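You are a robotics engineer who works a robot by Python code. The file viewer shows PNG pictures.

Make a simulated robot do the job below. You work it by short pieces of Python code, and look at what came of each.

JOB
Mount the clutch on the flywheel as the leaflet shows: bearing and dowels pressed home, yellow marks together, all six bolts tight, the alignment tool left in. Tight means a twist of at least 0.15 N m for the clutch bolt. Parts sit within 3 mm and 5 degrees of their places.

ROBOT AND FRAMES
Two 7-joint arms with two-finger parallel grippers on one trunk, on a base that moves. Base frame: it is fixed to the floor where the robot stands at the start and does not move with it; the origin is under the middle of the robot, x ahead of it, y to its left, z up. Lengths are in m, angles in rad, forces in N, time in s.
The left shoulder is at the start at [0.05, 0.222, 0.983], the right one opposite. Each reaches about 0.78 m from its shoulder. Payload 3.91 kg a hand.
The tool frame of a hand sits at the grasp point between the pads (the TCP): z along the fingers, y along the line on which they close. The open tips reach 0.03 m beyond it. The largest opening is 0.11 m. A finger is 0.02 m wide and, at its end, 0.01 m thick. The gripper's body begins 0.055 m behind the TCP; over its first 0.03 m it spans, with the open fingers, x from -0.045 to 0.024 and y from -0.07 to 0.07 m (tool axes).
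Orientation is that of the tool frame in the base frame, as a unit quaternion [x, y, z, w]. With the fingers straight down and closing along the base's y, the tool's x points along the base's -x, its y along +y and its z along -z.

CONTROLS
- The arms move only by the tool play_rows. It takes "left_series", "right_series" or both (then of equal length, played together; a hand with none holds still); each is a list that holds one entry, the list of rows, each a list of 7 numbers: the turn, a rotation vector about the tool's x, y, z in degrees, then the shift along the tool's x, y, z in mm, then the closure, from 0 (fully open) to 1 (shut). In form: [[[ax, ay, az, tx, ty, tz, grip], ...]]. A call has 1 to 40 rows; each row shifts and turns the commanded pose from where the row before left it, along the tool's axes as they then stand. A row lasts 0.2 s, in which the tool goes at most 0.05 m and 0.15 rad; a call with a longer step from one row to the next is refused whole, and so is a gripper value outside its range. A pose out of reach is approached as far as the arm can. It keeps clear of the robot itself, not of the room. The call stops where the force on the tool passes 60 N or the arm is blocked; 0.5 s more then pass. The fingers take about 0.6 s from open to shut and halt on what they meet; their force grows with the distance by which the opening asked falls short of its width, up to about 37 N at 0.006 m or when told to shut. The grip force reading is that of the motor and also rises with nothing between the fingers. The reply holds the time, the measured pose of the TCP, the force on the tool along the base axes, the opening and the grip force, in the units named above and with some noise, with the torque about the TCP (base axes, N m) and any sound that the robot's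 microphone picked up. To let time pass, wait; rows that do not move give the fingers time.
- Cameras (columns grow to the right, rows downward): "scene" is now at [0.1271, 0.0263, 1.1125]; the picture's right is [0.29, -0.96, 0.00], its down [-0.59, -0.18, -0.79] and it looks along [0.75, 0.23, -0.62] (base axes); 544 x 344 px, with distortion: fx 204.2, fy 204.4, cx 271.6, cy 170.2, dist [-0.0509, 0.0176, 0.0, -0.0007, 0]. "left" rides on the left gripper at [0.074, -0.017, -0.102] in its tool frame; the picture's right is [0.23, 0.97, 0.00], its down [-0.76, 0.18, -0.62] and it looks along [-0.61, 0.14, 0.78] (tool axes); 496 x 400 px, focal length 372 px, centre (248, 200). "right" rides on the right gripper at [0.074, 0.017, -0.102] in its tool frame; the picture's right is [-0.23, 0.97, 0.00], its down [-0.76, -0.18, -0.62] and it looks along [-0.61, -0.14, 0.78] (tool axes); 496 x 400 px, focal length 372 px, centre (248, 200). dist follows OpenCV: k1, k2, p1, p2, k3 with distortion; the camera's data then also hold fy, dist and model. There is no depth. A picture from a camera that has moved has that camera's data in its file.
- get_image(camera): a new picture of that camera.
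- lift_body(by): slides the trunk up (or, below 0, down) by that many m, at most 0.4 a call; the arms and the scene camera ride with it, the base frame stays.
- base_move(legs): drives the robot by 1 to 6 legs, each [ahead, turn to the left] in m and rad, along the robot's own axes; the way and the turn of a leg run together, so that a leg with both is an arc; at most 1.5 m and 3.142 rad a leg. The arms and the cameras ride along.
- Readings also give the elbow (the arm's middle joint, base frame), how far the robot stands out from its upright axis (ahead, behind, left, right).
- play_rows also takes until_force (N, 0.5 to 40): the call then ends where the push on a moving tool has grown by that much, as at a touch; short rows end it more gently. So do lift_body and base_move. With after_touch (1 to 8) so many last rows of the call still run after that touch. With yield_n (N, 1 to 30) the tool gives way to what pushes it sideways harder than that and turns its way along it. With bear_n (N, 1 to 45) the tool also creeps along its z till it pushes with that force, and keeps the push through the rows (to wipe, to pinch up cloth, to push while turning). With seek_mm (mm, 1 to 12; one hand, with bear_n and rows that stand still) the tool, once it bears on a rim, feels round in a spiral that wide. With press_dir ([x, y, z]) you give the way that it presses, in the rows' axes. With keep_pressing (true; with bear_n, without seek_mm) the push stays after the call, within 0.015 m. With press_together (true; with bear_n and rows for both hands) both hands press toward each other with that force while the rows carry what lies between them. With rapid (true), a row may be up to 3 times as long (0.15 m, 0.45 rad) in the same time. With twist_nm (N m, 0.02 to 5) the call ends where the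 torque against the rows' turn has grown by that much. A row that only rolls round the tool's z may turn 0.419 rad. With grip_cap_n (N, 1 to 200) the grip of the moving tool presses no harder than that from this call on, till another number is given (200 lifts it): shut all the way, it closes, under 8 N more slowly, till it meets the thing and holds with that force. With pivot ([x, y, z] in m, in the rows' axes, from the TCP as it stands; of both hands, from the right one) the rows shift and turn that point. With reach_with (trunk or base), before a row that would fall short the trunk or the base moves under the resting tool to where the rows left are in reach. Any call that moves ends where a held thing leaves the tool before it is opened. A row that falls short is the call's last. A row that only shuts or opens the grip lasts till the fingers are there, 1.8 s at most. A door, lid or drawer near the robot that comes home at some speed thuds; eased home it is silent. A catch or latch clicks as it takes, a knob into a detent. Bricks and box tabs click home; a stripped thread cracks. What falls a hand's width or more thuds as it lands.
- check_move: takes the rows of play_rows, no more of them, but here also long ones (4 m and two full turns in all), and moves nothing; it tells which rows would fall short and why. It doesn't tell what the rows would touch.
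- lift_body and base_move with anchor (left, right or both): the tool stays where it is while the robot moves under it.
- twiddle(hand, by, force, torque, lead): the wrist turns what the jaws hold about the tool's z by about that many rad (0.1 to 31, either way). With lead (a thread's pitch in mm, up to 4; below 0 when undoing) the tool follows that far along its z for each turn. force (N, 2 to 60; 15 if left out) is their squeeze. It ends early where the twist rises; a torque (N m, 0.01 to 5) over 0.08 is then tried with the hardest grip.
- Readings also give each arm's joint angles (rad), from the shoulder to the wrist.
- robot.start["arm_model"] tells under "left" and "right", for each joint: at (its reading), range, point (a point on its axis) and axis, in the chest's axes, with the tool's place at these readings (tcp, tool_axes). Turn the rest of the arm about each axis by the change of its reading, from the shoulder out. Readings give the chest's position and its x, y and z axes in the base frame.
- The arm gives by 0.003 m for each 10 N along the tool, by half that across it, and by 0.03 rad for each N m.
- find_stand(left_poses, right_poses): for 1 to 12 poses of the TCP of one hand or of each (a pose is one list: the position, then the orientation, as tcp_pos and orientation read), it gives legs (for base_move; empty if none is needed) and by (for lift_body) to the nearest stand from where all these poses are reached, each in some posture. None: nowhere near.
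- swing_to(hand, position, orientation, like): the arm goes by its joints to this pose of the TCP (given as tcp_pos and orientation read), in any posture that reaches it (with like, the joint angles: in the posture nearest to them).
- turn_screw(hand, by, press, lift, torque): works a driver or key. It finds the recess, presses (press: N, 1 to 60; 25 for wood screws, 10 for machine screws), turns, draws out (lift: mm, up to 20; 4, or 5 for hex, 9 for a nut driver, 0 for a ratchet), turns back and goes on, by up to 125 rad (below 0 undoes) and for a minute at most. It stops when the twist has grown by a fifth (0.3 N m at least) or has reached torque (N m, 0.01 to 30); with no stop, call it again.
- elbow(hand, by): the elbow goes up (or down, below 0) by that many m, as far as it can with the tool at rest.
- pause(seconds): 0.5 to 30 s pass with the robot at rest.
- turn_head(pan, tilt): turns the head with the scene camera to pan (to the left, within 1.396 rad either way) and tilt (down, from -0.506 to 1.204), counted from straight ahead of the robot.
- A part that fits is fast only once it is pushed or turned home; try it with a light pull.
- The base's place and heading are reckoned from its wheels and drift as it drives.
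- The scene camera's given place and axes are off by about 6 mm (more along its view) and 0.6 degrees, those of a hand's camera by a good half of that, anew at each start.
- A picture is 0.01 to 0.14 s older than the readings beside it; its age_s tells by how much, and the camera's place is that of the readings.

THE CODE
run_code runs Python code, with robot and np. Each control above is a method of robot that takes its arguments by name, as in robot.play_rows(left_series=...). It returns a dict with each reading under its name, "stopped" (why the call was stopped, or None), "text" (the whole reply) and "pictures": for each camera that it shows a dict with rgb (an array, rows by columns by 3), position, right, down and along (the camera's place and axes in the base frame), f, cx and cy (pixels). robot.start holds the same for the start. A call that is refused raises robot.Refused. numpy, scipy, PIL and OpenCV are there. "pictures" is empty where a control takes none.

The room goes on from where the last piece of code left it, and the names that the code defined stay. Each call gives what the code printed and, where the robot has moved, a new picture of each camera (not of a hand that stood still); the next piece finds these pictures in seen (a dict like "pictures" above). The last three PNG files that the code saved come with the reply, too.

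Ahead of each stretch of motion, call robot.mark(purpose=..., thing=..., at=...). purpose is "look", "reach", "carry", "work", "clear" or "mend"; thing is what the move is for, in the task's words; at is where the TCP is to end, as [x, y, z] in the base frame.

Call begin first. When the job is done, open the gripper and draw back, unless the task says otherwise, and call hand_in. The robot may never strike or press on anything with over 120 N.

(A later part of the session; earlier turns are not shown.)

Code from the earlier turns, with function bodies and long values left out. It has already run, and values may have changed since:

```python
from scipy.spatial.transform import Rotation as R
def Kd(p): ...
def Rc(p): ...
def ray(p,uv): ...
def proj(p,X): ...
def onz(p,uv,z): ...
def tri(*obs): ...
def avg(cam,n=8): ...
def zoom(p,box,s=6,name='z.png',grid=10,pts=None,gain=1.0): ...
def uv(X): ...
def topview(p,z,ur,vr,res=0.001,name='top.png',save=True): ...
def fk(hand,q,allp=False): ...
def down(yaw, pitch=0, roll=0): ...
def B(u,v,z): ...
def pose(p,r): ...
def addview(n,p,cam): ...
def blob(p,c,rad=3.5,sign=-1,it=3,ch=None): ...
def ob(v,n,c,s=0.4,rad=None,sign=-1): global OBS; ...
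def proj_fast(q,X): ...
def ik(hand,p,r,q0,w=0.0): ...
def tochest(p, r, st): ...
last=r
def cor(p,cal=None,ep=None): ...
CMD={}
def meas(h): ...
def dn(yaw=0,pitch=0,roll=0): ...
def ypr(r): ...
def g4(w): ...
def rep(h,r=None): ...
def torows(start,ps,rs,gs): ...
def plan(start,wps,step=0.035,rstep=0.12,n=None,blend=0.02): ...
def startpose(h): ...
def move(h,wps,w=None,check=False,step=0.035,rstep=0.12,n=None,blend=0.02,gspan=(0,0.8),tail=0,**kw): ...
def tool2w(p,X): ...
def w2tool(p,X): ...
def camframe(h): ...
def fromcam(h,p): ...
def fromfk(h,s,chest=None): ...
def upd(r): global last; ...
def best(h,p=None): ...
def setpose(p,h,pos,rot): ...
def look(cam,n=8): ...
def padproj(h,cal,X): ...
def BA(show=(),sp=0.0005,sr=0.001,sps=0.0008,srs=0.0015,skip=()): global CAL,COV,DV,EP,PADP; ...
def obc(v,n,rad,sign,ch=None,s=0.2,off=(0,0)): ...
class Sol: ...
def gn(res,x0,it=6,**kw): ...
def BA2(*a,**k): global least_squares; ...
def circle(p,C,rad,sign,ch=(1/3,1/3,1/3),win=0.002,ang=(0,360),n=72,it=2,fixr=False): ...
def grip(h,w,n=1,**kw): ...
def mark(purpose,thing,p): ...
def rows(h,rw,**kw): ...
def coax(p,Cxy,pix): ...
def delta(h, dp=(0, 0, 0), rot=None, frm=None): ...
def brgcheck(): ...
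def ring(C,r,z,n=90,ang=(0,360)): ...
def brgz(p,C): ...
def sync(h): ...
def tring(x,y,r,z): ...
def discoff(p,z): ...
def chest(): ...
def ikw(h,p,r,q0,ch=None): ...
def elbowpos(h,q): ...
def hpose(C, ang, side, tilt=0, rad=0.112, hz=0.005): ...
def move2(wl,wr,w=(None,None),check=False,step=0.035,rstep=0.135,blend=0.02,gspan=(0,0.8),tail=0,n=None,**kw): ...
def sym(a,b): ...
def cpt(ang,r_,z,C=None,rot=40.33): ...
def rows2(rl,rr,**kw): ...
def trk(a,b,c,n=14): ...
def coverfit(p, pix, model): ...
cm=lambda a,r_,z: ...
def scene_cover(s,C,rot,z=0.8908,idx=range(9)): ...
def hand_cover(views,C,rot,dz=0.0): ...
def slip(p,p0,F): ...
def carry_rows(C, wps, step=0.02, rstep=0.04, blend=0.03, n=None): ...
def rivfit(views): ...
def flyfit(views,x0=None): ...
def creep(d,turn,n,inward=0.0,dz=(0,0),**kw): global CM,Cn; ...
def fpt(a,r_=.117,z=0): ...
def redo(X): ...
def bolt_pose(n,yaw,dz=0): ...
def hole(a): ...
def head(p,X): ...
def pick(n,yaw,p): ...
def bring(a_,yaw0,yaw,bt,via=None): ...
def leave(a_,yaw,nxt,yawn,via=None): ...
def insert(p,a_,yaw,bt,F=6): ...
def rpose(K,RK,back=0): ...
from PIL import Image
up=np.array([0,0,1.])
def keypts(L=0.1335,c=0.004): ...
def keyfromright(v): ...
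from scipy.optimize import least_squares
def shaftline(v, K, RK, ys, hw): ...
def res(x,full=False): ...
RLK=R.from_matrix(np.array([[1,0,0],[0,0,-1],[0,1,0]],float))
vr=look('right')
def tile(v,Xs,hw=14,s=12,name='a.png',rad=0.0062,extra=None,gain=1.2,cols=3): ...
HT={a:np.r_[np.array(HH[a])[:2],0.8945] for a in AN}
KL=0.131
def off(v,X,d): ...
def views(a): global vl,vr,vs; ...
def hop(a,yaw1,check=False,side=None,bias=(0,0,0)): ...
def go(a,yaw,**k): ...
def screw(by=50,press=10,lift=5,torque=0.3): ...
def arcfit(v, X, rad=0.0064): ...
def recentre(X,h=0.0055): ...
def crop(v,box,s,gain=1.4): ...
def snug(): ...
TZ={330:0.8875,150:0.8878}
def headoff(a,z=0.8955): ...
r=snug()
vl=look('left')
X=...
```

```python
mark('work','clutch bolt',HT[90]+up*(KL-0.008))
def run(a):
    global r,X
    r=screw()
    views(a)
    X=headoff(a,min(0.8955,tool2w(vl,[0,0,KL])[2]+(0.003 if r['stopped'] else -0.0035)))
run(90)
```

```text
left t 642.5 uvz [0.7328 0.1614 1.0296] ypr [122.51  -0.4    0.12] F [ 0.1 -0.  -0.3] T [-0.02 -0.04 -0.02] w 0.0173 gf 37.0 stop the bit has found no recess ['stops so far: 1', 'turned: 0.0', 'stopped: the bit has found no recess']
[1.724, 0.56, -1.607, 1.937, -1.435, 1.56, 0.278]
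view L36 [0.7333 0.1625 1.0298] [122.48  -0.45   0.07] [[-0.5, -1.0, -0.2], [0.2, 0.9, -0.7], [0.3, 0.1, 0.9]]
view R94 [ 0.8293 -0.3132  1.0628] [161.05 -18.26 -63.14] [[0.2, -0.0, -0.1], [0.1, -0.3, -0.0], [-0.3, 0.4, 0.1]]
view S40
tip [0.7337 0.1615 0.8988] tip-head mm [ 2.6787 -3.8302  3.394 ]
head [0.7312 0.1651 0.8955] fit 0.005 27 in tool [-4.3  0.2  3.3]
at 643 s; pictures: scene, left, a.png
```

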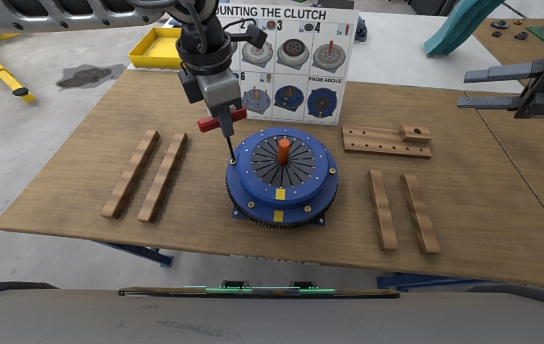

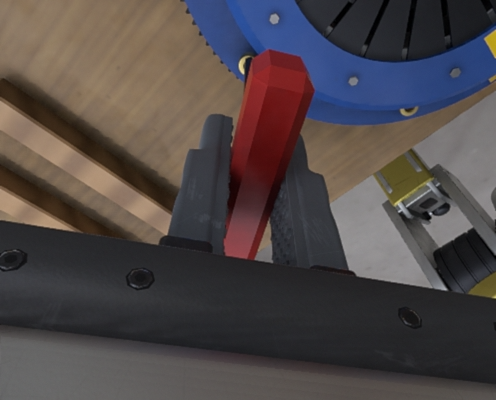

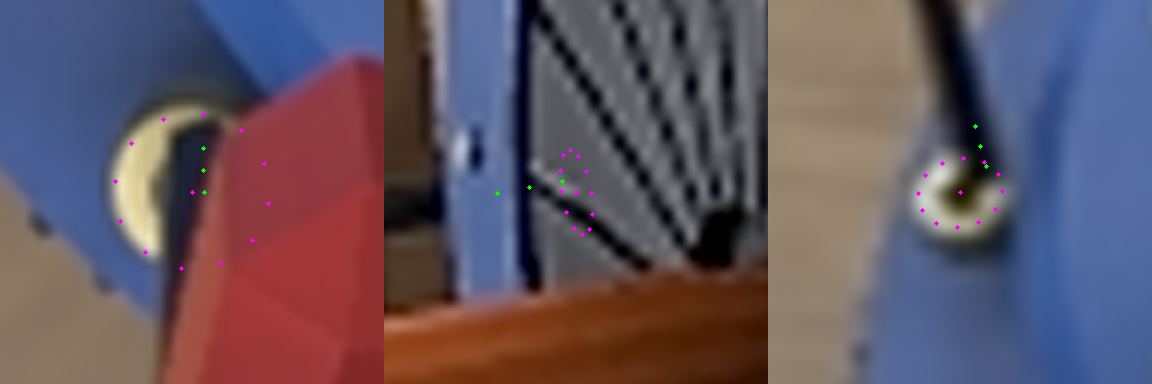

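```python
HT[90]=B(0.7309,0.1652,0.895)
mark('mend','clutch bolt',HT[90]+up*(KL+0.005))
recentre(HT[90],0.005)
views(90);X=headoff(90,0.895)
px,e,n=arcfit(vl,HT[90])
zoom(vs,(220,148,246,174),20,'b.png',2,pts=proj(cor(vs),HT[90]))
```

```text
left t 643.2 uvz [0.7301 0.1645 1.0324] ypr [122.51   0.07  -0.22] F [-0.7  0.4  0.1] T [-0.04 -0.01  0.  ] w 0.0173 gf 36.9 stop None ["left joints allow a turn about the tool's z of: [3.142, -2.793]", 'stops so far: 1']
   err mm [-0.8 -0.7  1.4] deg 0.23 q [1.73, 0.565, -1.607, 1.95, -1.431, 1.569, 0.283]
view L37 [0.7307 0.1647 1.0318] [122.45   0.02  -0.23] [[-0.6, -0.2, 0.6], [0.9, 0.2, -1.0], [-0.3, 0.0, 0.5]]
view R95 [ 0.8294 -0.3133  1.063 ] [161.04 -18.3  -63.16] [[0.1, -0.0, -0.4], [-0.0, -0.4, -0.3], [-0.1, 0.4, 0.7]]
view S41
tip [0.7311 0.165  0.9008] tip-head mm [ 0.1774 -0.1701  5.8394]
head [0.7309 0.1652 0.895 ] fit 0.051 47 in tool [-0.2  0.1  5.8]
at 643 s; pictures: scene, left, a.png, b.png
```

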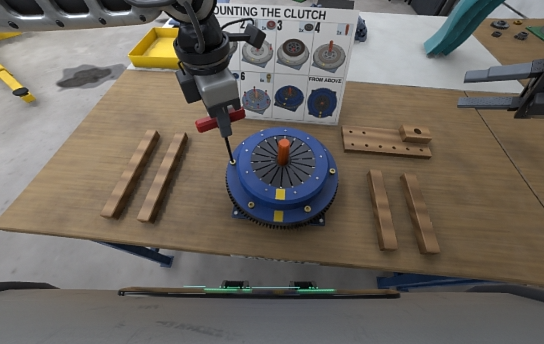

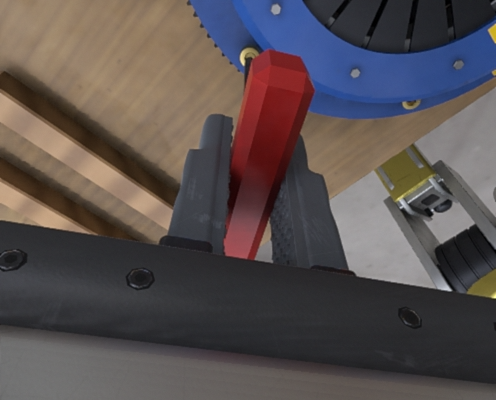

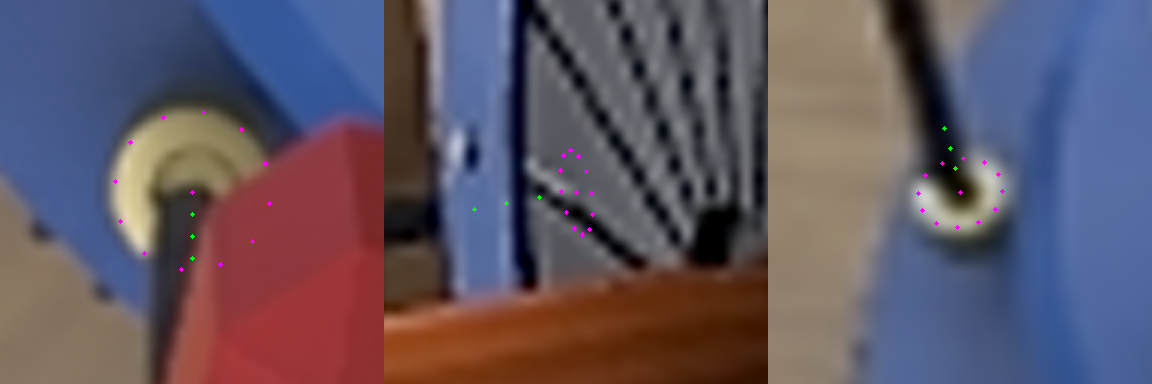

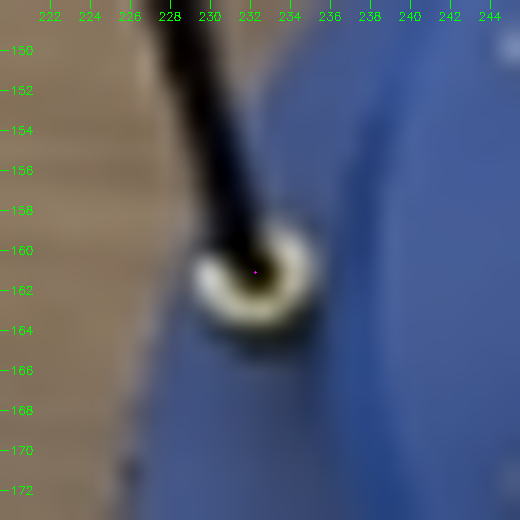

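```python
mark('work','clutch bolt',HT[90]+up*(KL-0.008))
run(90)
```

```text
left t 695.3 uvz [0.7309 0.1672 1.0282] ypr [-19.6   -0.23  -0.11] F [ 0.7  0.6 -0.6] T [ 0.03 -0.01  0.  ] w 0.0173 gf 36.5 stop None ['stops so far: 1', 'turned: 10.053']
[1.553, 0.564, -1.426, 1.948, -1.529, 1.705, -2.189]
view L38 [0.7307 0.1662 1.0277] [-19.53  -0.35  -0.09] [[0.2, 1.0, 0.5], [0.1, -0.5, -0.4], [-0.3, -0.6, -0.2]]
view R96 [ 0.8293 -0.3136  1.063 ] [161.06 -18.25 -63.15] [[0.2, 0.4, -0.1], [0.1, 0.1, 0.1], [-0.3, -0.5, -0.1]]
view S42
tip [0.7299 0.1663 0.8967] tip-head mm [-1.0336  1.0747  1.6636]
head [0.731  0.1648 0.8932] fit 0.077 49 in tool [-1.5 -1.   3.5]
at 695 s; pictures: scene, left, a.png
```

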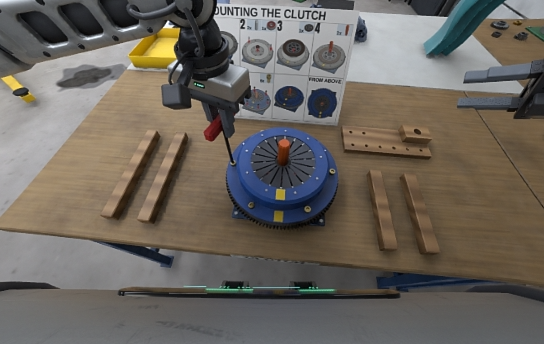

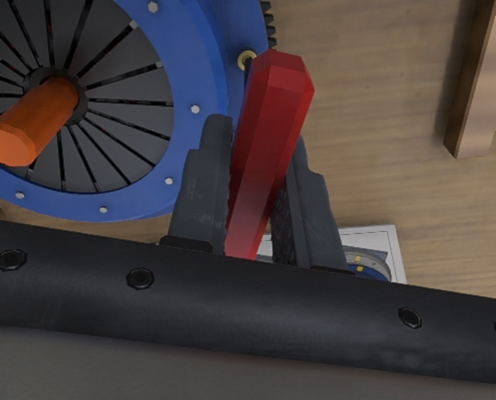

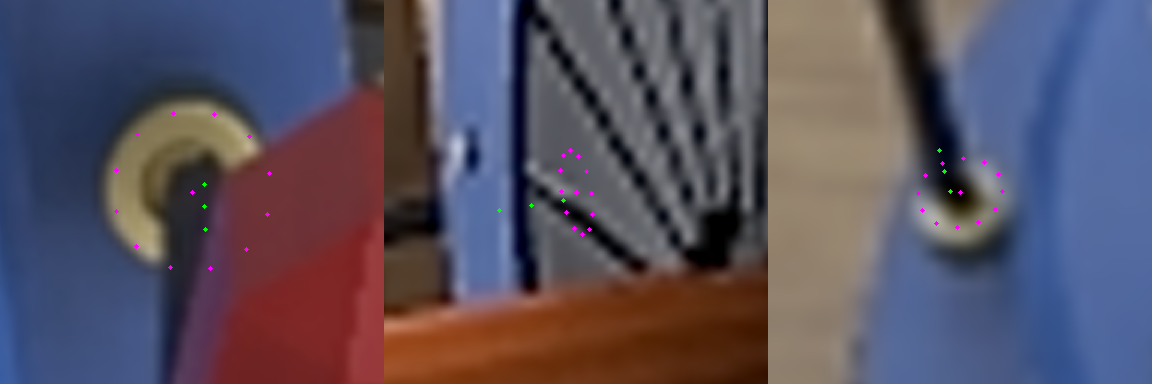

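```python
run(90)
```

```text
left t 731.4 uvz [0.7304 0.1647 1.0187] ypr [54.24 -0.11  0.23] F [-0.8  0.7  0.3] T [ 0.02  0.02 -0.03] w 0.0173 gf 37.0 stop the twist has grown ['stops so far: 1', 'turned: 9.791', 'stopped: the twist has grown']
[1.501, 0.555, -1.4, 1.948, -1.571, 1.717, -0.901]
view L39 [0.7306 0.1642 1.0186] [54.28 -0.23  0.17] [[-0.3, 0.5, 0.1], [1.1, -0.2, -0.3], [-0.8, -0.3, 0.2]]
view R97 [ 0.8288 -0.3134  1.0629] [161.04 -18.25 -63.14] [[0.5, 0.1, -0.0], [0.3, -0.2, 0.1], [-0.8, 0.1, -0.1]]
view S43
tip [0.73   0.164  0.8876] tip-head mm [-0.8937 -1.1856 -7.3527]
head [0.7304 0.1651 0.8906] fit 0.037 32 in tool [-1.1  0.3 -3. ]
at 731 s; pictures: scene, left, a.png
```

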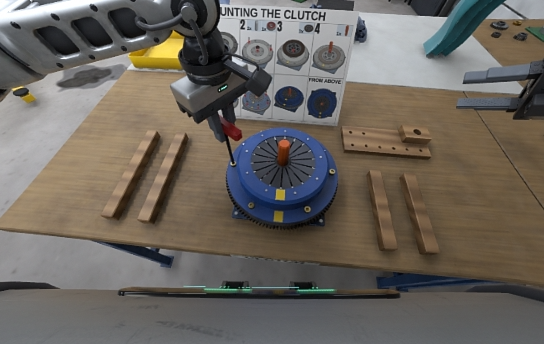

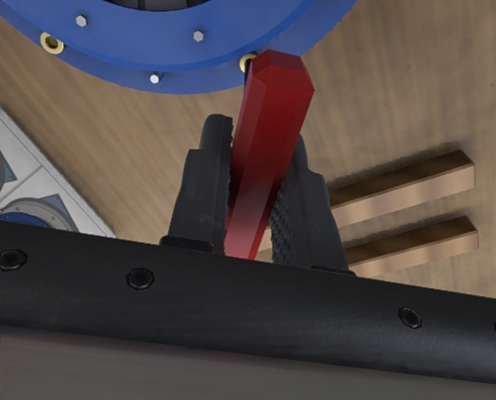

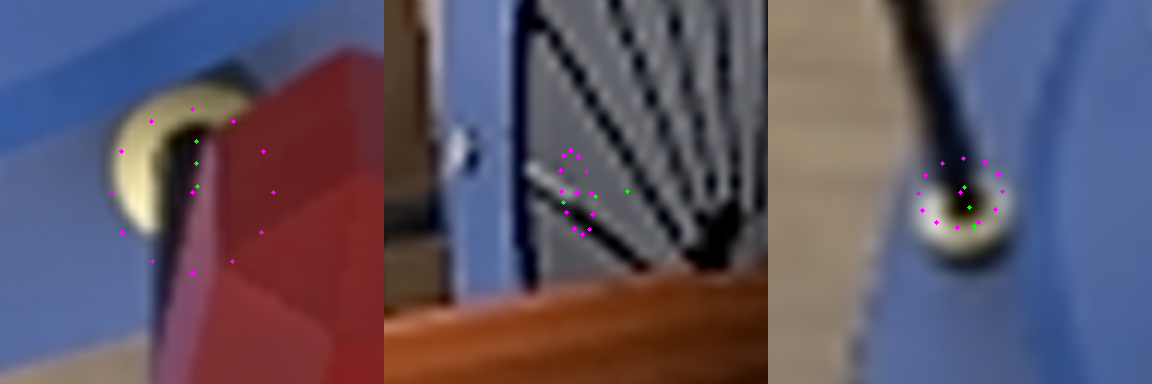

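```python
r=snug()
vl=look('left');TZ[90]=tool2w(vl,[0,0,KL])[2]
if r['stopped'] and 'torque grew' in r['stopped']:
    go(210,130)
    X=headoff(210)
```

```text
left t 733.3 uvz [0.7304 0.1647 1.0187] ypr [47.93 -0.37  0.26] F [-0.4 -0.6 -1.1] T [0.02 0.02 0.02] w 0.0173 gf 36.8 stop stopped in row 8 (left hand): the torque grew by the amount asked; the commanded pose is now the measured one ["left joints allow a turn about the tool's z of: [1.92, -4.014]", 'stops so far: 1', 'stopped in row 8 (left hand): the torque grew by the amount asked; the commanded pose is now the measured one']
turned deg 6.310000000000002
view L40 [0.7311 0.1644 1.0189] [47.94 -0.34  0.23] [[-0.7, 0.3, -0.2], [1.2, -0.0, -0.2], [-0.5, -0.3, 0.4]]
left t 736.7 uvz [ 0.6309 -0.0107  1.0328] ypr [129.77  -0.03   0.11] F [ 0.8  0.1 -0.9] T [-0.04 -0.01  0.02] w 0.0173 gf 37.1 stop None ["left joints allow a turn about the tool's z of: [3.84, -2.094]", 'stops so far: 1']
   err mm [0.1 0.  0.3] deg 0.26 q [1.74, -0.007, -1.56, 1.899, -1.408, 1.52, 0.932]
view L41 [ 0.6309 -0.0106  1.032 ] [129.74  -0.16   0.18] [[-0.0, -0.1, 0.8], [0.8, 0.5, -1.2], [-0.8, -0.4, 0.4]]
view R98 [ 0.829  -0.3132  1.0628] [161.04 -18.25 -63.13] [[0.5, 0.1, -0.0], [0.3, -0.1, 0.1], [-0.8, 0.0, -0.0]]
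view S44
tip [ 0.6308 -0.0111  0.901 ] tip-head mm [ 0.0049 -0.4198  5.4889]
head [ 0.6305 -0.0113  0.8955] fit 0.047 46 in tool [-0.1  0.4  5.5]
at 737 s; pictures: scene, left, a.png
```

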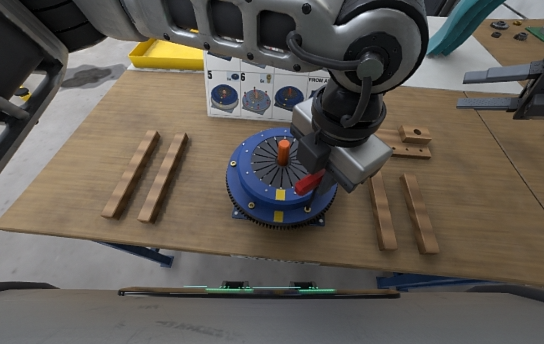

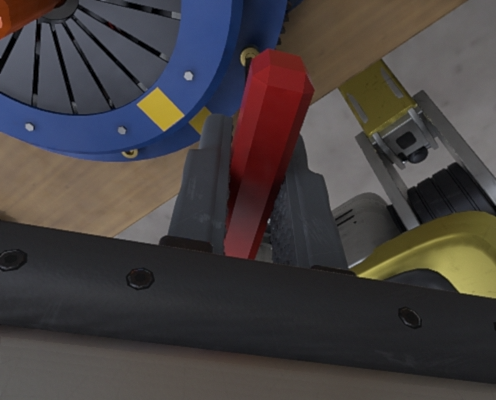

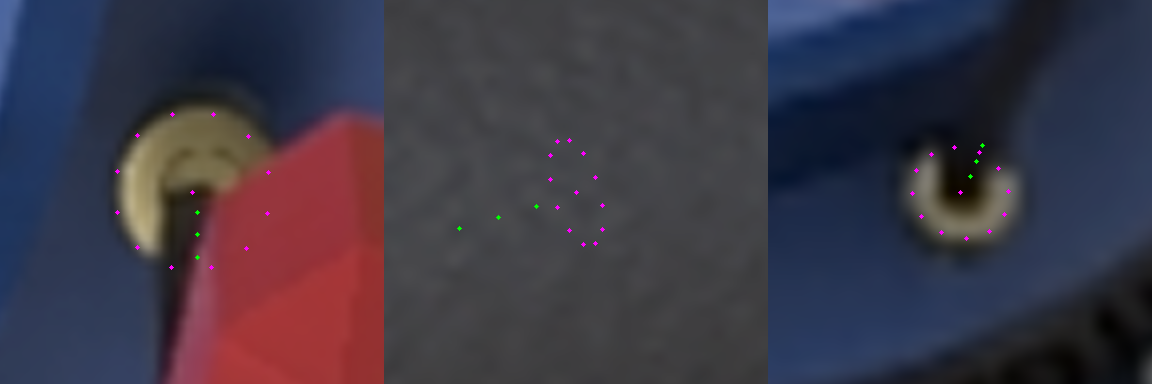

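```python
t=robot.check_move(left_series=[[[0,0,15,0,0,0,1]]*13+[[0,0,-15,0,0,0,1]]*17])['text'];print(t)
if t.startswith('every'):
    mark('work','clutch bolt',HT[210]+up*(KL-0.008))
    run(210)
```

```text
every row is in reach
left t 802.4 uvz [ 0.6321 -0.0117  1.0269] ypr [-62.67  -0.55   0.17] F [-0.3  0.  -0.4] T [-0.03 -0.02 -0.01] w 0.0173 gf 36.8 stop None ['stops so far: 1', 'turned: 14.382']
[1.649, -0.023, -1.51, 1.888, -1.475, 1.613, -2.41]
view L42 [ 0.6313 -0.0115  1.0267] [-62.53  -0.61   0.18] [[0.8, -0.2, 0.2], [0.2, 0.5, -0.7], [-1.0, -0.2, 0.5]]
view R99 [ 0.8291 -0.3134  1.0631] [161.04 -18.28 -63.15] [[0.4, 0.1, -0.2], [0.3, -0.2, -0.0], [-0.7, 0.1, 0.3]]
view S45
tip [ 0.631  -0.0101  0.8957] tip-head mm [0.2083 0.6444 0.1583]
head [ 0.6313 -0.0112  0.8922] fit 0.091 47 in tool [-1.1 -0.2  3.5]
at 802 s; pictures: scene, left, a.png
```

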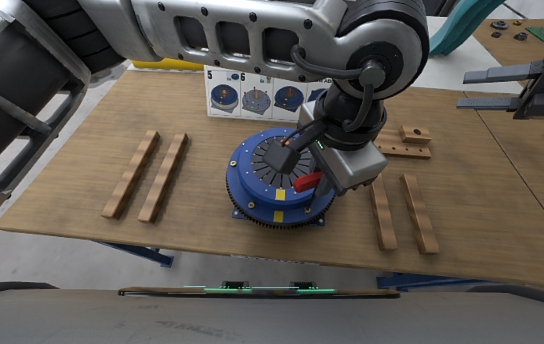

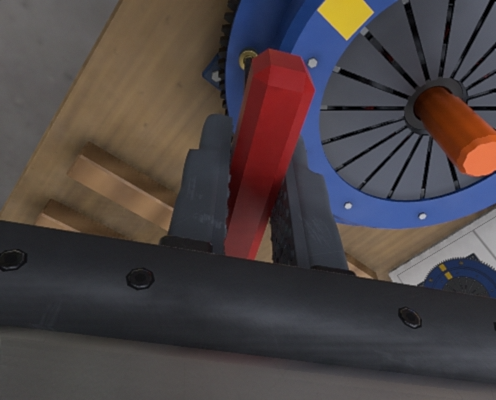

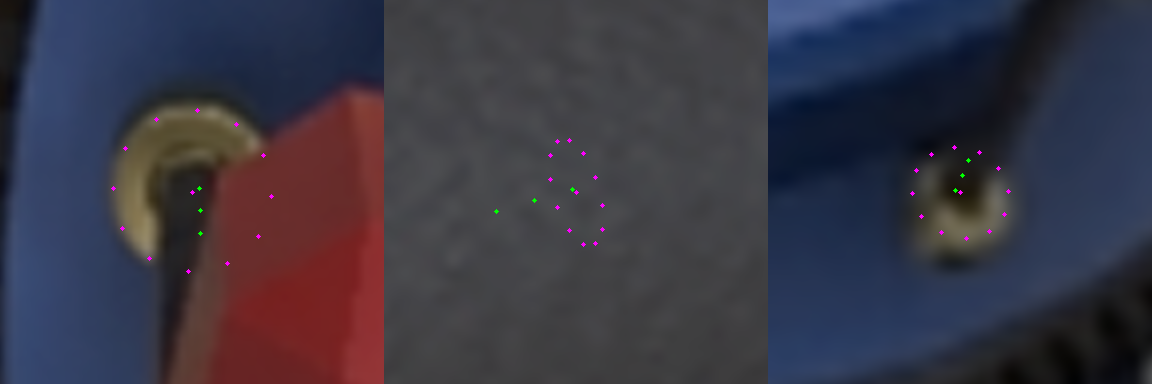

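```python
run(210)
```

```text
left t 845.0 uvz [ 0.6295 -0.012   1.0191] ypr [62.69 -0.01  0.16] F [ 0.4 -0.1  0.6] T [-0.01  0.   -0.02] w 0.0173 gf 36.4 stop the twist has grown ['stops so far: 1', 'turned: 10.123', 'stopped: the twist has grown']
[1.744, -0.017, -1.6, 1.895, -1.414, 1.485, -0.237]
view L43 [ 0.6304 -0.0116  1.0187] [62.72 -0.1   0.14] [[-1.0, -0.4, 0.4], [0.5, -0.1, 0.3], [0.4, 0.5, -0.7]]
view R100 [ 0.8292 -0.3129  1.0625] [161.06 -18.26 -63.14] [[0.1, -0.3, 0.2], [0.1, -0.7, 0.4], [-0.2, 1.1, -0.6]]
view S46
tip [ 0.63   -0.0117  0.8877] tip-head mm [-0.7937 -0.9966 -7.7575]
head [ 0.6305 -0.0105  0.8907] fit 0.05 34 in tool [-1.3  0.1 -3. ]
at 845 s; pictures: scene, left, a.png
```

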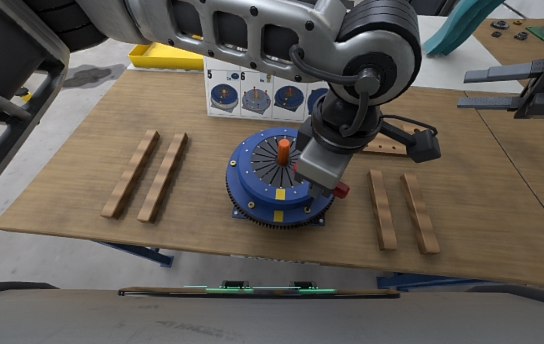

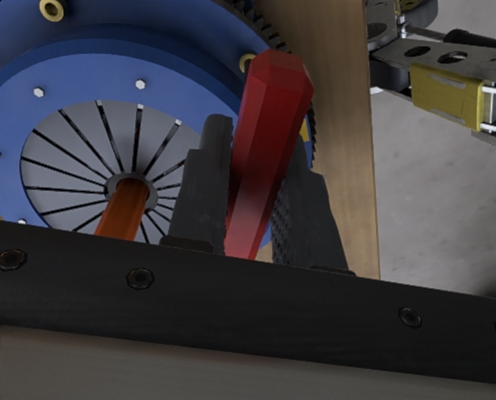

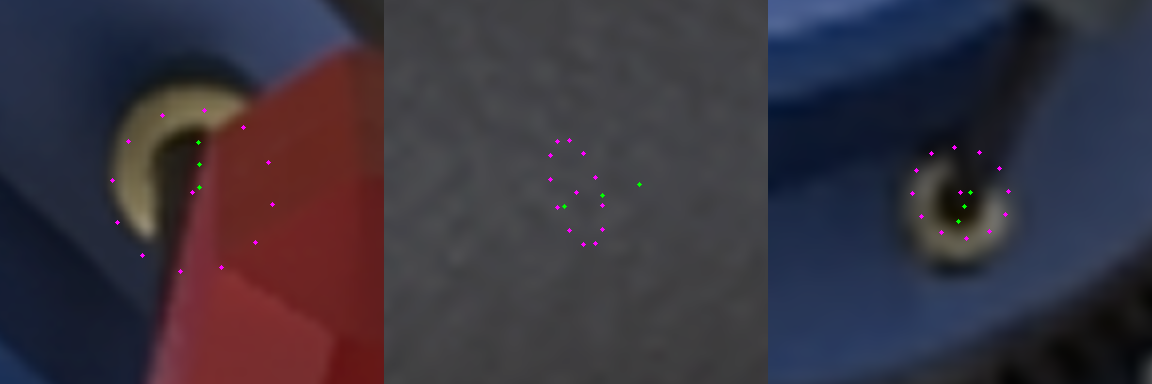

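```python
r=snug()
vl=look('left');TZ[210]=tool2w(vl,[0,0,KL])[2]
if r['stopped'] and 'torque grew' in r['stopped']:
    go(30,160)
    X=headoff(30)
```

```text
left t 847.6 uvz [ 0.629  -0.0118  1.0188] ypr [51.46 -0.    0.  ] F [-0.5 -0.7  0.9] T [-0.03  0.    0.01] w 0.0173 gf 37.2 stop stopped in row 11 (left hand): the torque grew by the amount asked; the commanded pose is now the measured one ["left joints allow a turn about the tool's z of: [2.443, -3.665]", 'stops so far: 1', 'stopped in row 11 (left hand): the torque grew by the amount asked; the commanded pose is now the measured one']
turned deg 11.229999999999997
view L44 [ 0.6301 -0.0113  1.0186] [51.52 -0.04 -0.07] [[-1.1, -0.4, 0.2], [1.2, -0.2, 0.4], [-0.2, 0.6, -0.6]]
left t 851.3 uvz [0.8336 0.1064 1.033 ] ypr [160.29   0.22  -0.35] F [-0.6 -0.1 -0.8] T [-0.02 -0.   -0.03] w 0.0173 gf 37.0 stop None ["left joints allow a turn about the tool's z of: [3.665, -2.618]", 'stops so far: 1']
   err mm [ 1.2 -1.3  0.5] deg 0.5 q [1.78, 0.223, -1.731, 1.375, -1.351, 1.508, 0.691]
view L45 [0.8335 0.1066 1.0331] [160.3    0.14  -0.34] [[0.1, -0.2, -0.1], [0.0, 0.5, -0.5], [-0.2, -0.3, 0.6]]
view R101 [ 0.8295 -0.3133  1.063 ] [161.03 -18.24 -63.16] [[-0.0, 0.1, -0.3], [-0.1, -0.2, -0.2], [0.1, 0.1, 0.5]]
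view S47
tip [0.8335 0.1074 0.9021] tip-head mm [ 0.986  -0.2196  6.5813]
head [0.8332 0.1075 0.8955] fit 0.049 48 in tool [-0.3  0.1  6.6]
at 851 s; pictures: scene, left, a.png
```

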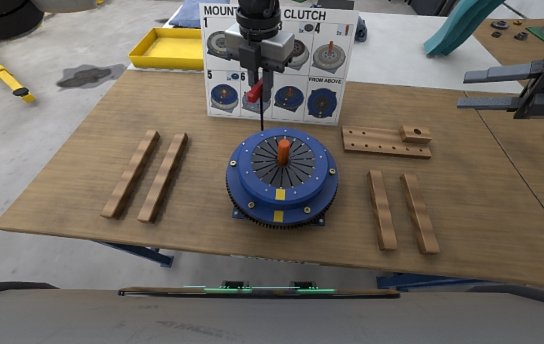

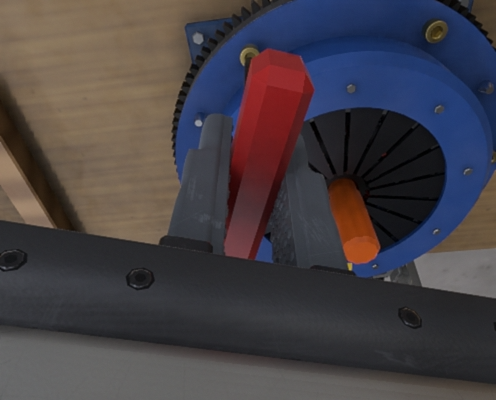

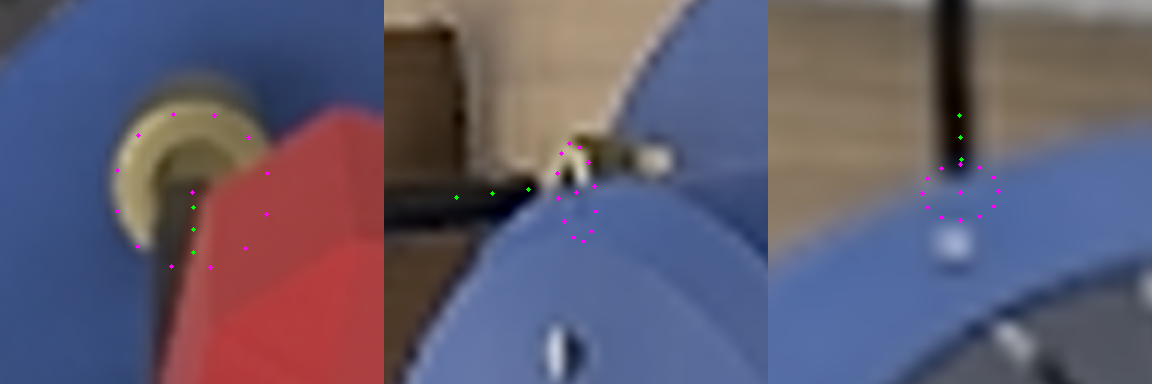

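```python
mark('work','clutch bolt',HT[30]+up*(KL-0.008))
run(30)
```

```text
left t 915.9 uvz [0.8317 0.1074 1.0278] ypr [-18.1   -0.33   0.24] F [-1.3  0.1 -0.6] T [-0.    0.02  0.02] w 0.0173 gf 36.6 stop None ['stops so far: 1', 'turned: 14.382']
[1.632, 0.237, -1.539, 1.382, -1.52, 1.634, -2.402]
view L46 [0.8322 0.1073 1.0269] [-18.07  -0.36   0.22] [[-0.5, 0.1, 0.9], [0.1, -0.3, -1.2], [0.3, 0.2, 0.4]]
view R102 [ 0.8295 -0.3133  1.0632] [161.03 -18.25 -63.15] [[0.0, 0.1, -0.3], [-0.1, -0.2, -0.2], [0.1, 0.1, 0.5]]
view S48
tip [0.8315 0.108  0.8959] tip-head mm [-0.9462  0.3945  0.442 ]
head [0.8328 0.1072 0.8924] fit 0.06 47 in tool [-1.5 -0.4  3.5]
at 916 s; pictures: scene, left, a.png
```

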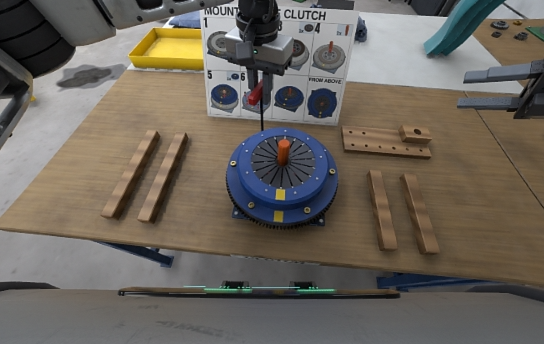

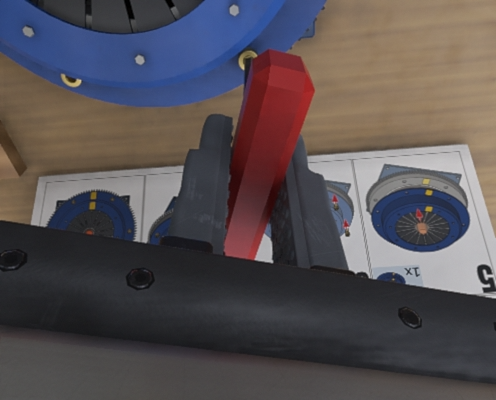

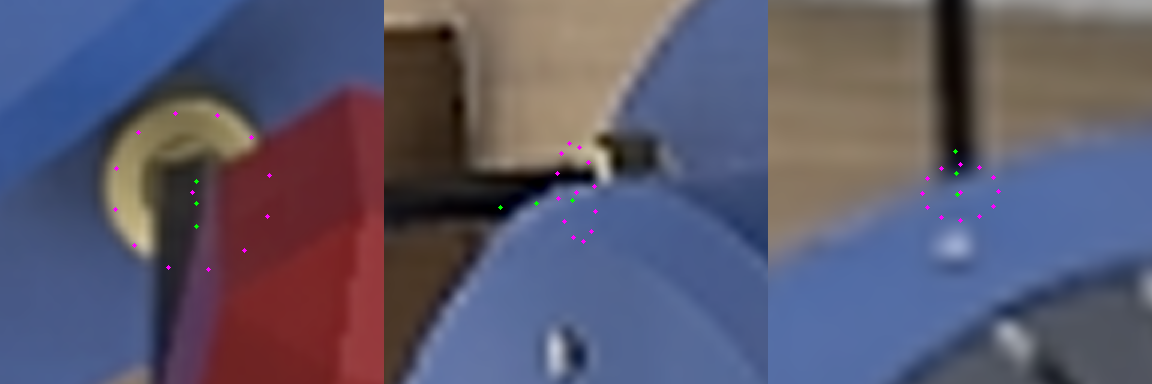

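```python
run(30)
```

```text
left t 958.2 uvz [0.8331 0.1065 1.0198] ypr [125.37  -0.55  -0.16] F [ 0.3 -0.3 -0.4] T [-0.   -0.03  0.03] w 0.0173 gf 36.8 stop the twist has grown ['stops so far: 1', 'turned: 10.105', 'stopped: the twist has grown']
[1.613, 0.244, -1.534, 1.398, -1.543, 1.616, 0.108]
view L47 [0.8326 0.1062 1.0188] [125.37  -0.56  -0.19] [[0.5, 0.3, 1.0], [-0.2, 0.6, -1.1], [-0.3, -0.9, 0.0]]
view R103 [ 0.8292 -0.3136  1.0628] [161.06 -18.26 -63.14] [[0.2, 0.3, -0.1], [0.1, 0.0, 0.1], [-0.3, -0.4, 0.0]]
view S49
tip [0.8336 0.1055 0.8878] tip-head mm [ 1.1806 -2.1869 -7.7098]
head [0.8329 0.1065 0.8908] fit 0.046 35 in tool [-1.2 -0.  -3. ]
at 958 s; pictures: scene, left, a.png
```

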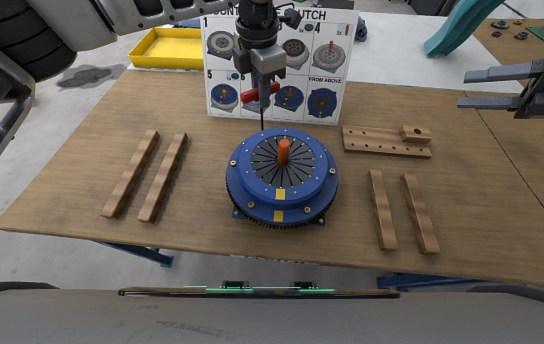

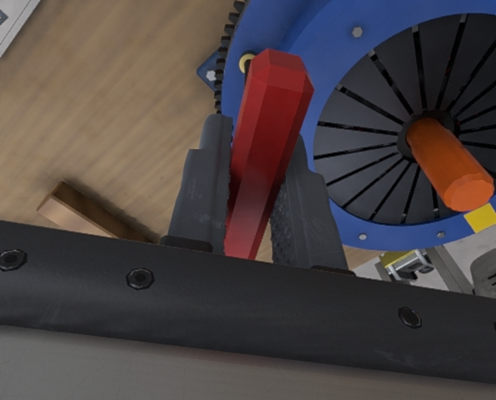

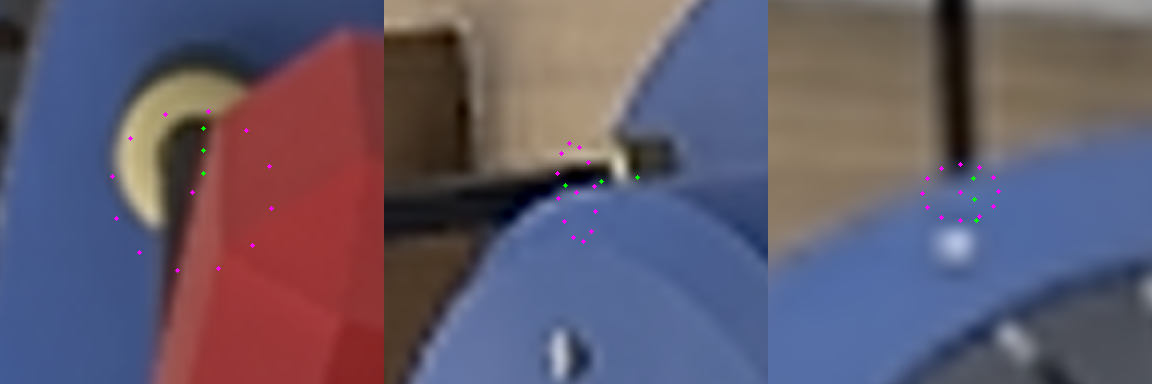

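```python
r=snug()
vl=look('left');TZ[30]=tool2w(vl,[0,0,KL])[2];print(TZ)
if r['stopped'] and 'torque grew' in r['stopped']:
    HT[330]=B(0.8333,-0.0098,0.8906)
    rr_=dn(138.5);T=HT[330]+up*(KL+0.003)+rr_.apply([0.0008,0,0])
    p0,r0=vl['tcp'];CMD['left']=vl['tcp']
    mark('carry','hex key to clutch bolt',T)
    move('left',[(p0+0.017*up,r0),(p0+0.055*up+B(0.008,0,0),r0),(T+0.048*up+B(0.008,0,0),rr_),(T+0.015*up,rr_),(T,rr_)],step=0.025,blend=0.012)
    views(330);X=headoff(330,0.8906)
```

```text
left t 960.6 uvz [0.8334 0.1061 1.0198] ypr [115.62  -0.21  -0.08] F [-1.   0.5 -0.5] T [ 0.   -0.02  0.11] w 0.0173 gf 36.7 stop stopped in row 10 (left hand): the torque grew by the amount asked; the commanded pose is now the measured one ["left joints allow a turn about the tool's z of: [2.793, -2.967]", 'stops so far: 1', 'stopped in row 10 (left hand): the torque grew by the amount asked; the commanded pose is now the measured one']
turned deg 9.75
view L48 [0.8329 0.1058 1.0191] [115.66  -0.33  -0.08] [[0.5, 0.4, 0.7], [-0.0, 0.2, -0.1], [-0.5, -0.6, -0.6]]
{330: 0.8875, 150: 0.8878, 270: np.float64(0.8877123503864964), 90: np.float64(0.8879402826171428), 210: np.float64(0.8875881152207721), 30: np.float64(0.8881448406648305)}
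left t 961.7 uvz [0.8343 0.1083 1.0307] ypr [115.98   0.6    1.33] F [ 0.3 -0.3  0.8] T [ 0.06 -0.08 -0.01] w 0.0174 gf 36.5 stop stopped in row 4 (left hand): the force on the tool passed its limit at 87 N (the readings are from after the stop); the commanded pose is now the measured one ["left joints allow a turn about the tool's z of: [2.793, -3.142]", 'stops so far: 2, the hardest at 87 N', 'stopped in row 4 (left hand): the force on the tool passed its limit at 87 N (the readings are from after the stop); the commanded pose is now the measured one']
   err mm [  0.4 118.6   6.1] deg 22.56 q [1.63, 0.23, -1.517, 1.353, -1.508, 1.662, -0.084]
view L49 [0.8342 0.1079 1.0315] [115.93   0.58   1.25] [[0.1, 0.3, -0.8], [0.3, 0.1, 0.4], [-0.4, -0.4, 0.4]]
view R104 [ 0.8294 -0.3134  1.063 ] [161.08 -18.23 -63.13] [[0.3, 0.2, 0.2], [0.1, 0.0, 0.4], [-0.4, -0.3, -0.6]]
view S50
tip [0.831  0.1079 0.9005] tip-head mm [ -2.2523 117.6523   9.9399]
Traceback (most recent call last):
  File "code134", line 9, in <module>
    views(330);X=headoff(330,0.8906)
                 ~~~~~~~^^^^^^^^^^^^
  File "code120", line 4, in headoff
    px,e,n=arcfit(vl,np.r_[HT[a][:2],z]);X=onz(cor(vl),px,z);print('head',uv(X),'fit',e,n,'in tool',np.round(w2tool(vl,X)*1000-[0,0,KL*1000],1));return X
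           ~~~~~~^^^^^^^^^^^^^^^^^^^^^^^
  File "code115", line 14, in arcfit
    s=least_squares(lambda x:(np.hypot(*(E[:,:2]-x[:2]).T)-rad)*1e4,C[:2],loss='cauchy',x_scale=1e-3)
  File "code115", line 14, in <lambda>
    s=least_squares(lambda x:(np.hypot(*(E[:,:2]-x[:2]).T)-rad)*1e4,C[:2],loss='cauchy',x_scale=1e-3)
                                         ~^^^^^^
IndexError: too many indices for array: array is 1-dimensional, but 2 were indexed
at 962 s; hardest force stop 87 N; pictures: scene, left, a.png
```

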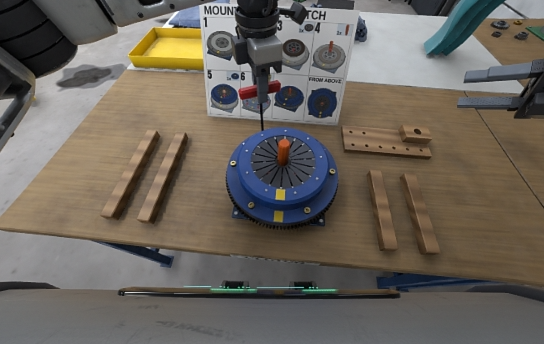

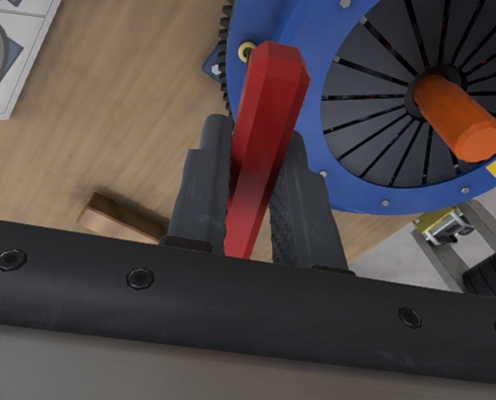

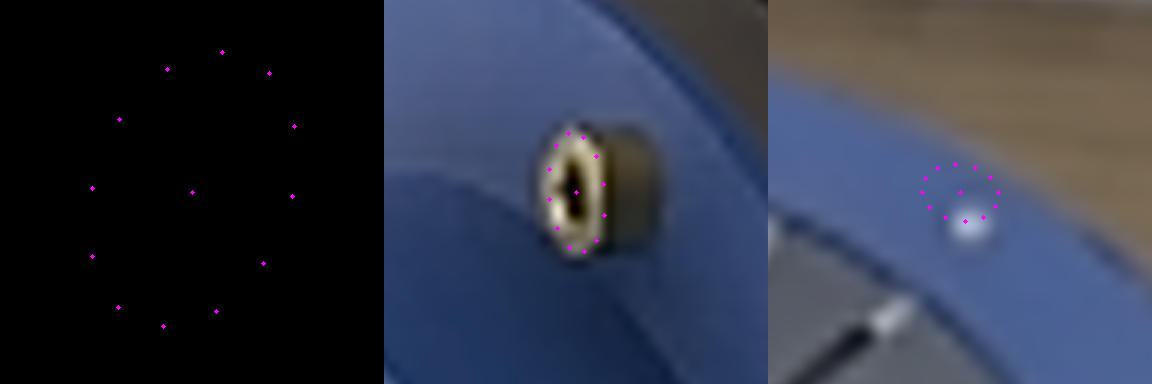

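```python
print(last['text'])
zoom(vl,(225,25,325,110),10,'a.png',10,gain=1.4)
AX=np.array([[0,0,z] for z in np.arange(0.001,0.142,0.01)])
c=proj(cor(vr),tool2w(vl,[0,0,0.06]))
zoom(vr,(c[0]-75,c[1]-50,c[0]+75,c[1]+50),7,'b.png',10,pts=proj(cor(vr),tool2w(vl,AX)),gain=1.4)
c=proj(cor(vs),tool2w(vl,[0,0,0.06]))
zoom(vs,(c[0]-35,c[1]-40,c[0]+35,c[1]+30),12,'c.png',10,pts=proj(cor(vs),tool2w(vl,AX)),gain=1.4)
```

```text
clock: 961.7
left_tcp_pos: [0.728, 0.4217, 1.0307]
left_orientation: [0.936, -0.353, -0.009, 0.009]
left_ft_force: [0.4, -0.2, 0.8]
left_torque: [0.09, -0.05, -0.01]
left_gripper_width: 0.0174
left_grasp_force: 36.5
left_joint angles: [1.63, 0.23, -1.517, 1.353, -1.508, 1.662, -0.084]
left_elbow: [0.4886, 0.5764, 1.1979]
right_tcp_pos: [0.8863, 0.0311, 1.0632]
right_orientation: [0.838, 0.11, 0.118, -0.521]
right_ft_force: [0.1, 0.4, -0.2]
right_torque: [-0.01, 0.0, -0.01]
right_gripper_width: 0.0605
right_grasp_force: 0.0
right_joint angles: [-0.063, 1.23, 0.298, 1.607, -0.925, 1.232, 0.099]
right_elbow: [0.6065, -0.2369, 1.0834]
left joints allow a turn about the tool's z of: [2.793, -3.142]
trunk travel left (down, up): [-0.421, 0.062]
robot x, y, heading: [0.3129, 0.1773, 0.49]
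stands out: [0.549, 0.293, 0.331, 0.598]
chest position: [0.3131, 0.1769, 1.1801]
chest axes: [[0.8829, 0.4697, 0.0], [-0.4697, 0.8829, 0.0001], [0.0001, -0.0001, 1.0]]
head pan, tilt: [0.002, 1.0]
stops so far: 2, the hardest at 87 N
stopped in row 4 (left hand): the force on the tool passed its limit at 87 N (the readings are from after the stop); the commanded pose is now the measured one
at 962 s; pictures: a.png, b.png, c.png
```

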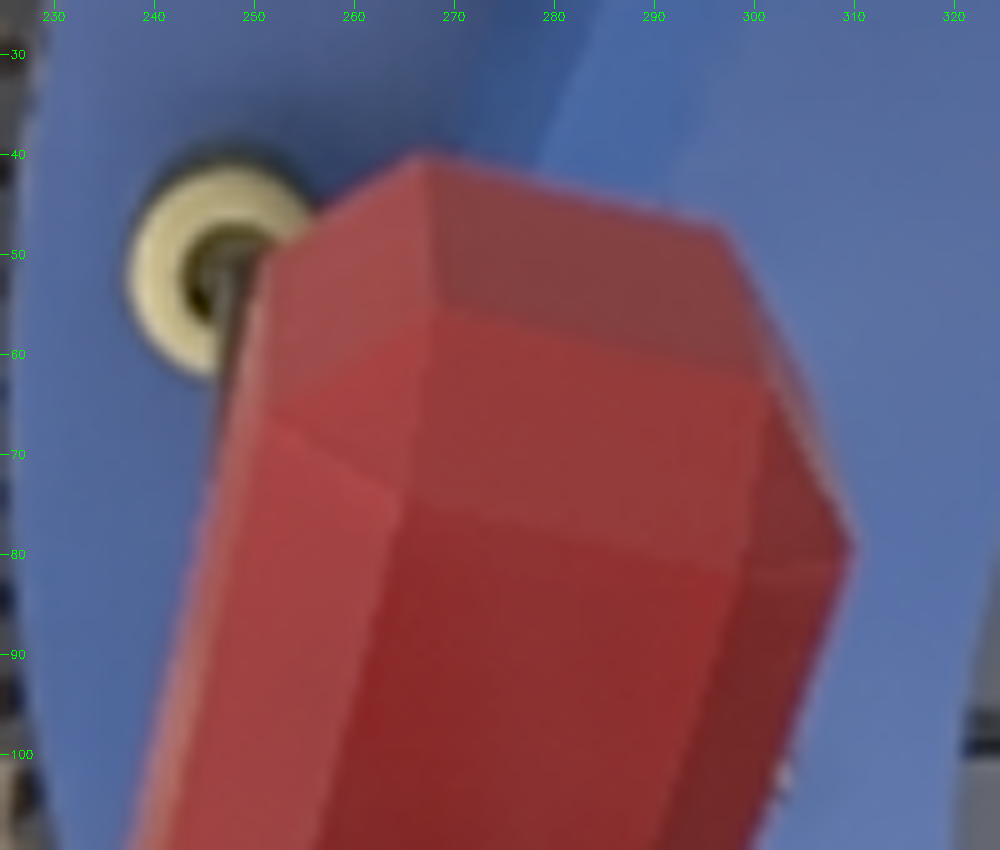

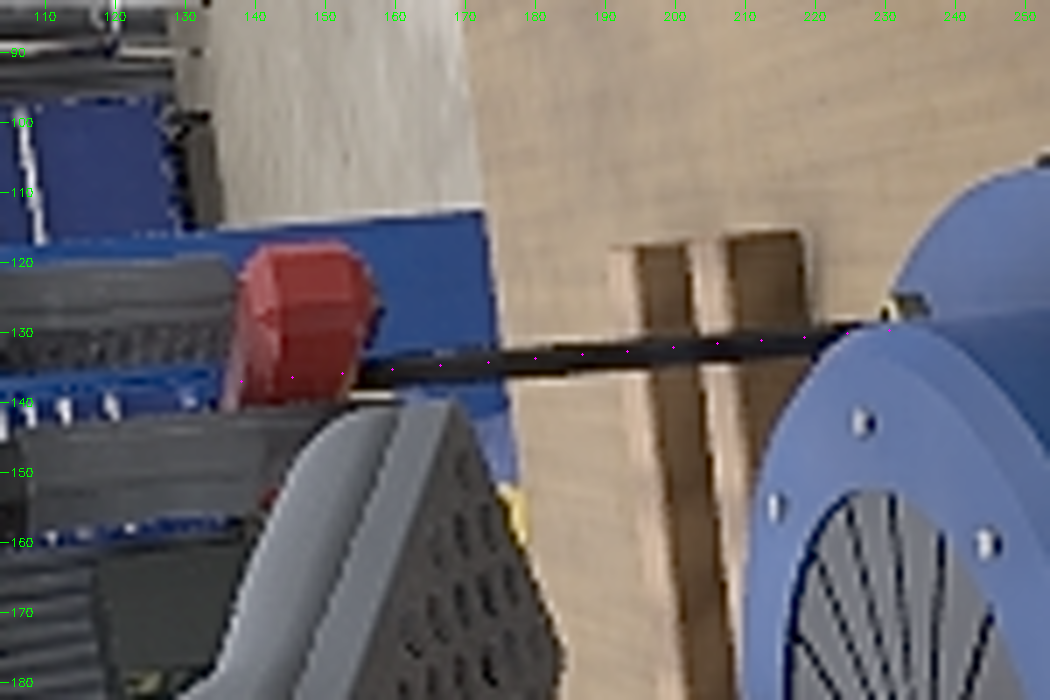

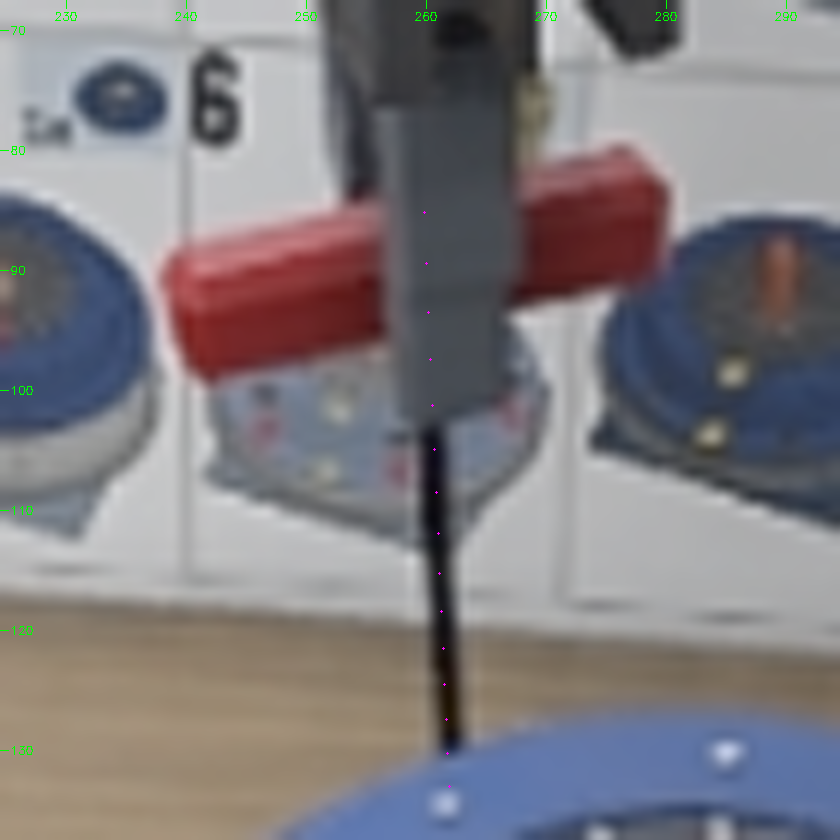

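```python
KPs=np.array([(0.045,-0.007,-0.005),(0.045,-0.007,0.005),(0.045,0.007,-0.005),(0.045,0.007,0.005),(0.041,0.011,-0.005),(0.041,0.011,0.005),(0.041,0.007,0.009),(0.041,-0.007,-0.009)])
pa=np.array([(267.8,49),(299.3,56.3),(269.2,65.8),(304.7,73.7),(266,86),(301.7,93.5),(314,91),(251.5,59.5)])-0.4
pb=np.array([(267,39.7),(297,46.7),(268.3,55),(301.7,62.5),(265,74),(298.5,81.5),(310.3,79),(251.3,50.3)])-0.3
PT=RLK.inv().apply(KPs)
def pr(v,P): return proj(cor(v),tool2w(v,P))
b0=pa-pr(L21,PT)
f=least_squares(lambda x:np.r_[(pr(L49,R.from_rotvec([0,x[2],0]).apply(PT)+[x[0],0,x[1]])+b0-pb).ravel(),x[2]*50],[0,0.005,0],x_scale=[.001,.001,.01])
print(f.x,np.round(f.fun,1))
dz=f.x[1];print('tip',uv(tool2w(L49,[0,0,KL+dz])))
# has anything else moved?  compare scene views
for v in (S27,S50):
    print([np.round(proj(cor(v),x),1) for x in (B(0.7319,0.0478,0.976),)])
Image.fromarray(np.hstack([crop(v,(215,115,350,240),4,1.1) for v in (S27,S50)])).save('a.png')
Xk=tool2w(L49,RLK.inv().apply(keypts(0.131))+[f.x[0],0,dz])
c=proj(cor(vs),tool2w(vl,[0,0,0.06]))
zoom(vs,(c[0]-35,c[1]-40,c[0]+35,c[1]+30),12,'c.png',10,pts=proj(cor(vs),Xk),gain=1.4)
```

```text
[0.0004 0.0077 0.0036] [-0.1  0.2 -0.2  0.2 -0.2 -0.  -0.1  0.1  0.  -0.   0.2 -0.3  0.2  0.2  0.2 -0.3  0.2]
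tip [0.8309 0.1078 0.8928]
[array([284.2, 142.9])]
[array([284.2, 142.7])]
at 962 s; pictures: a.png, c.png
```

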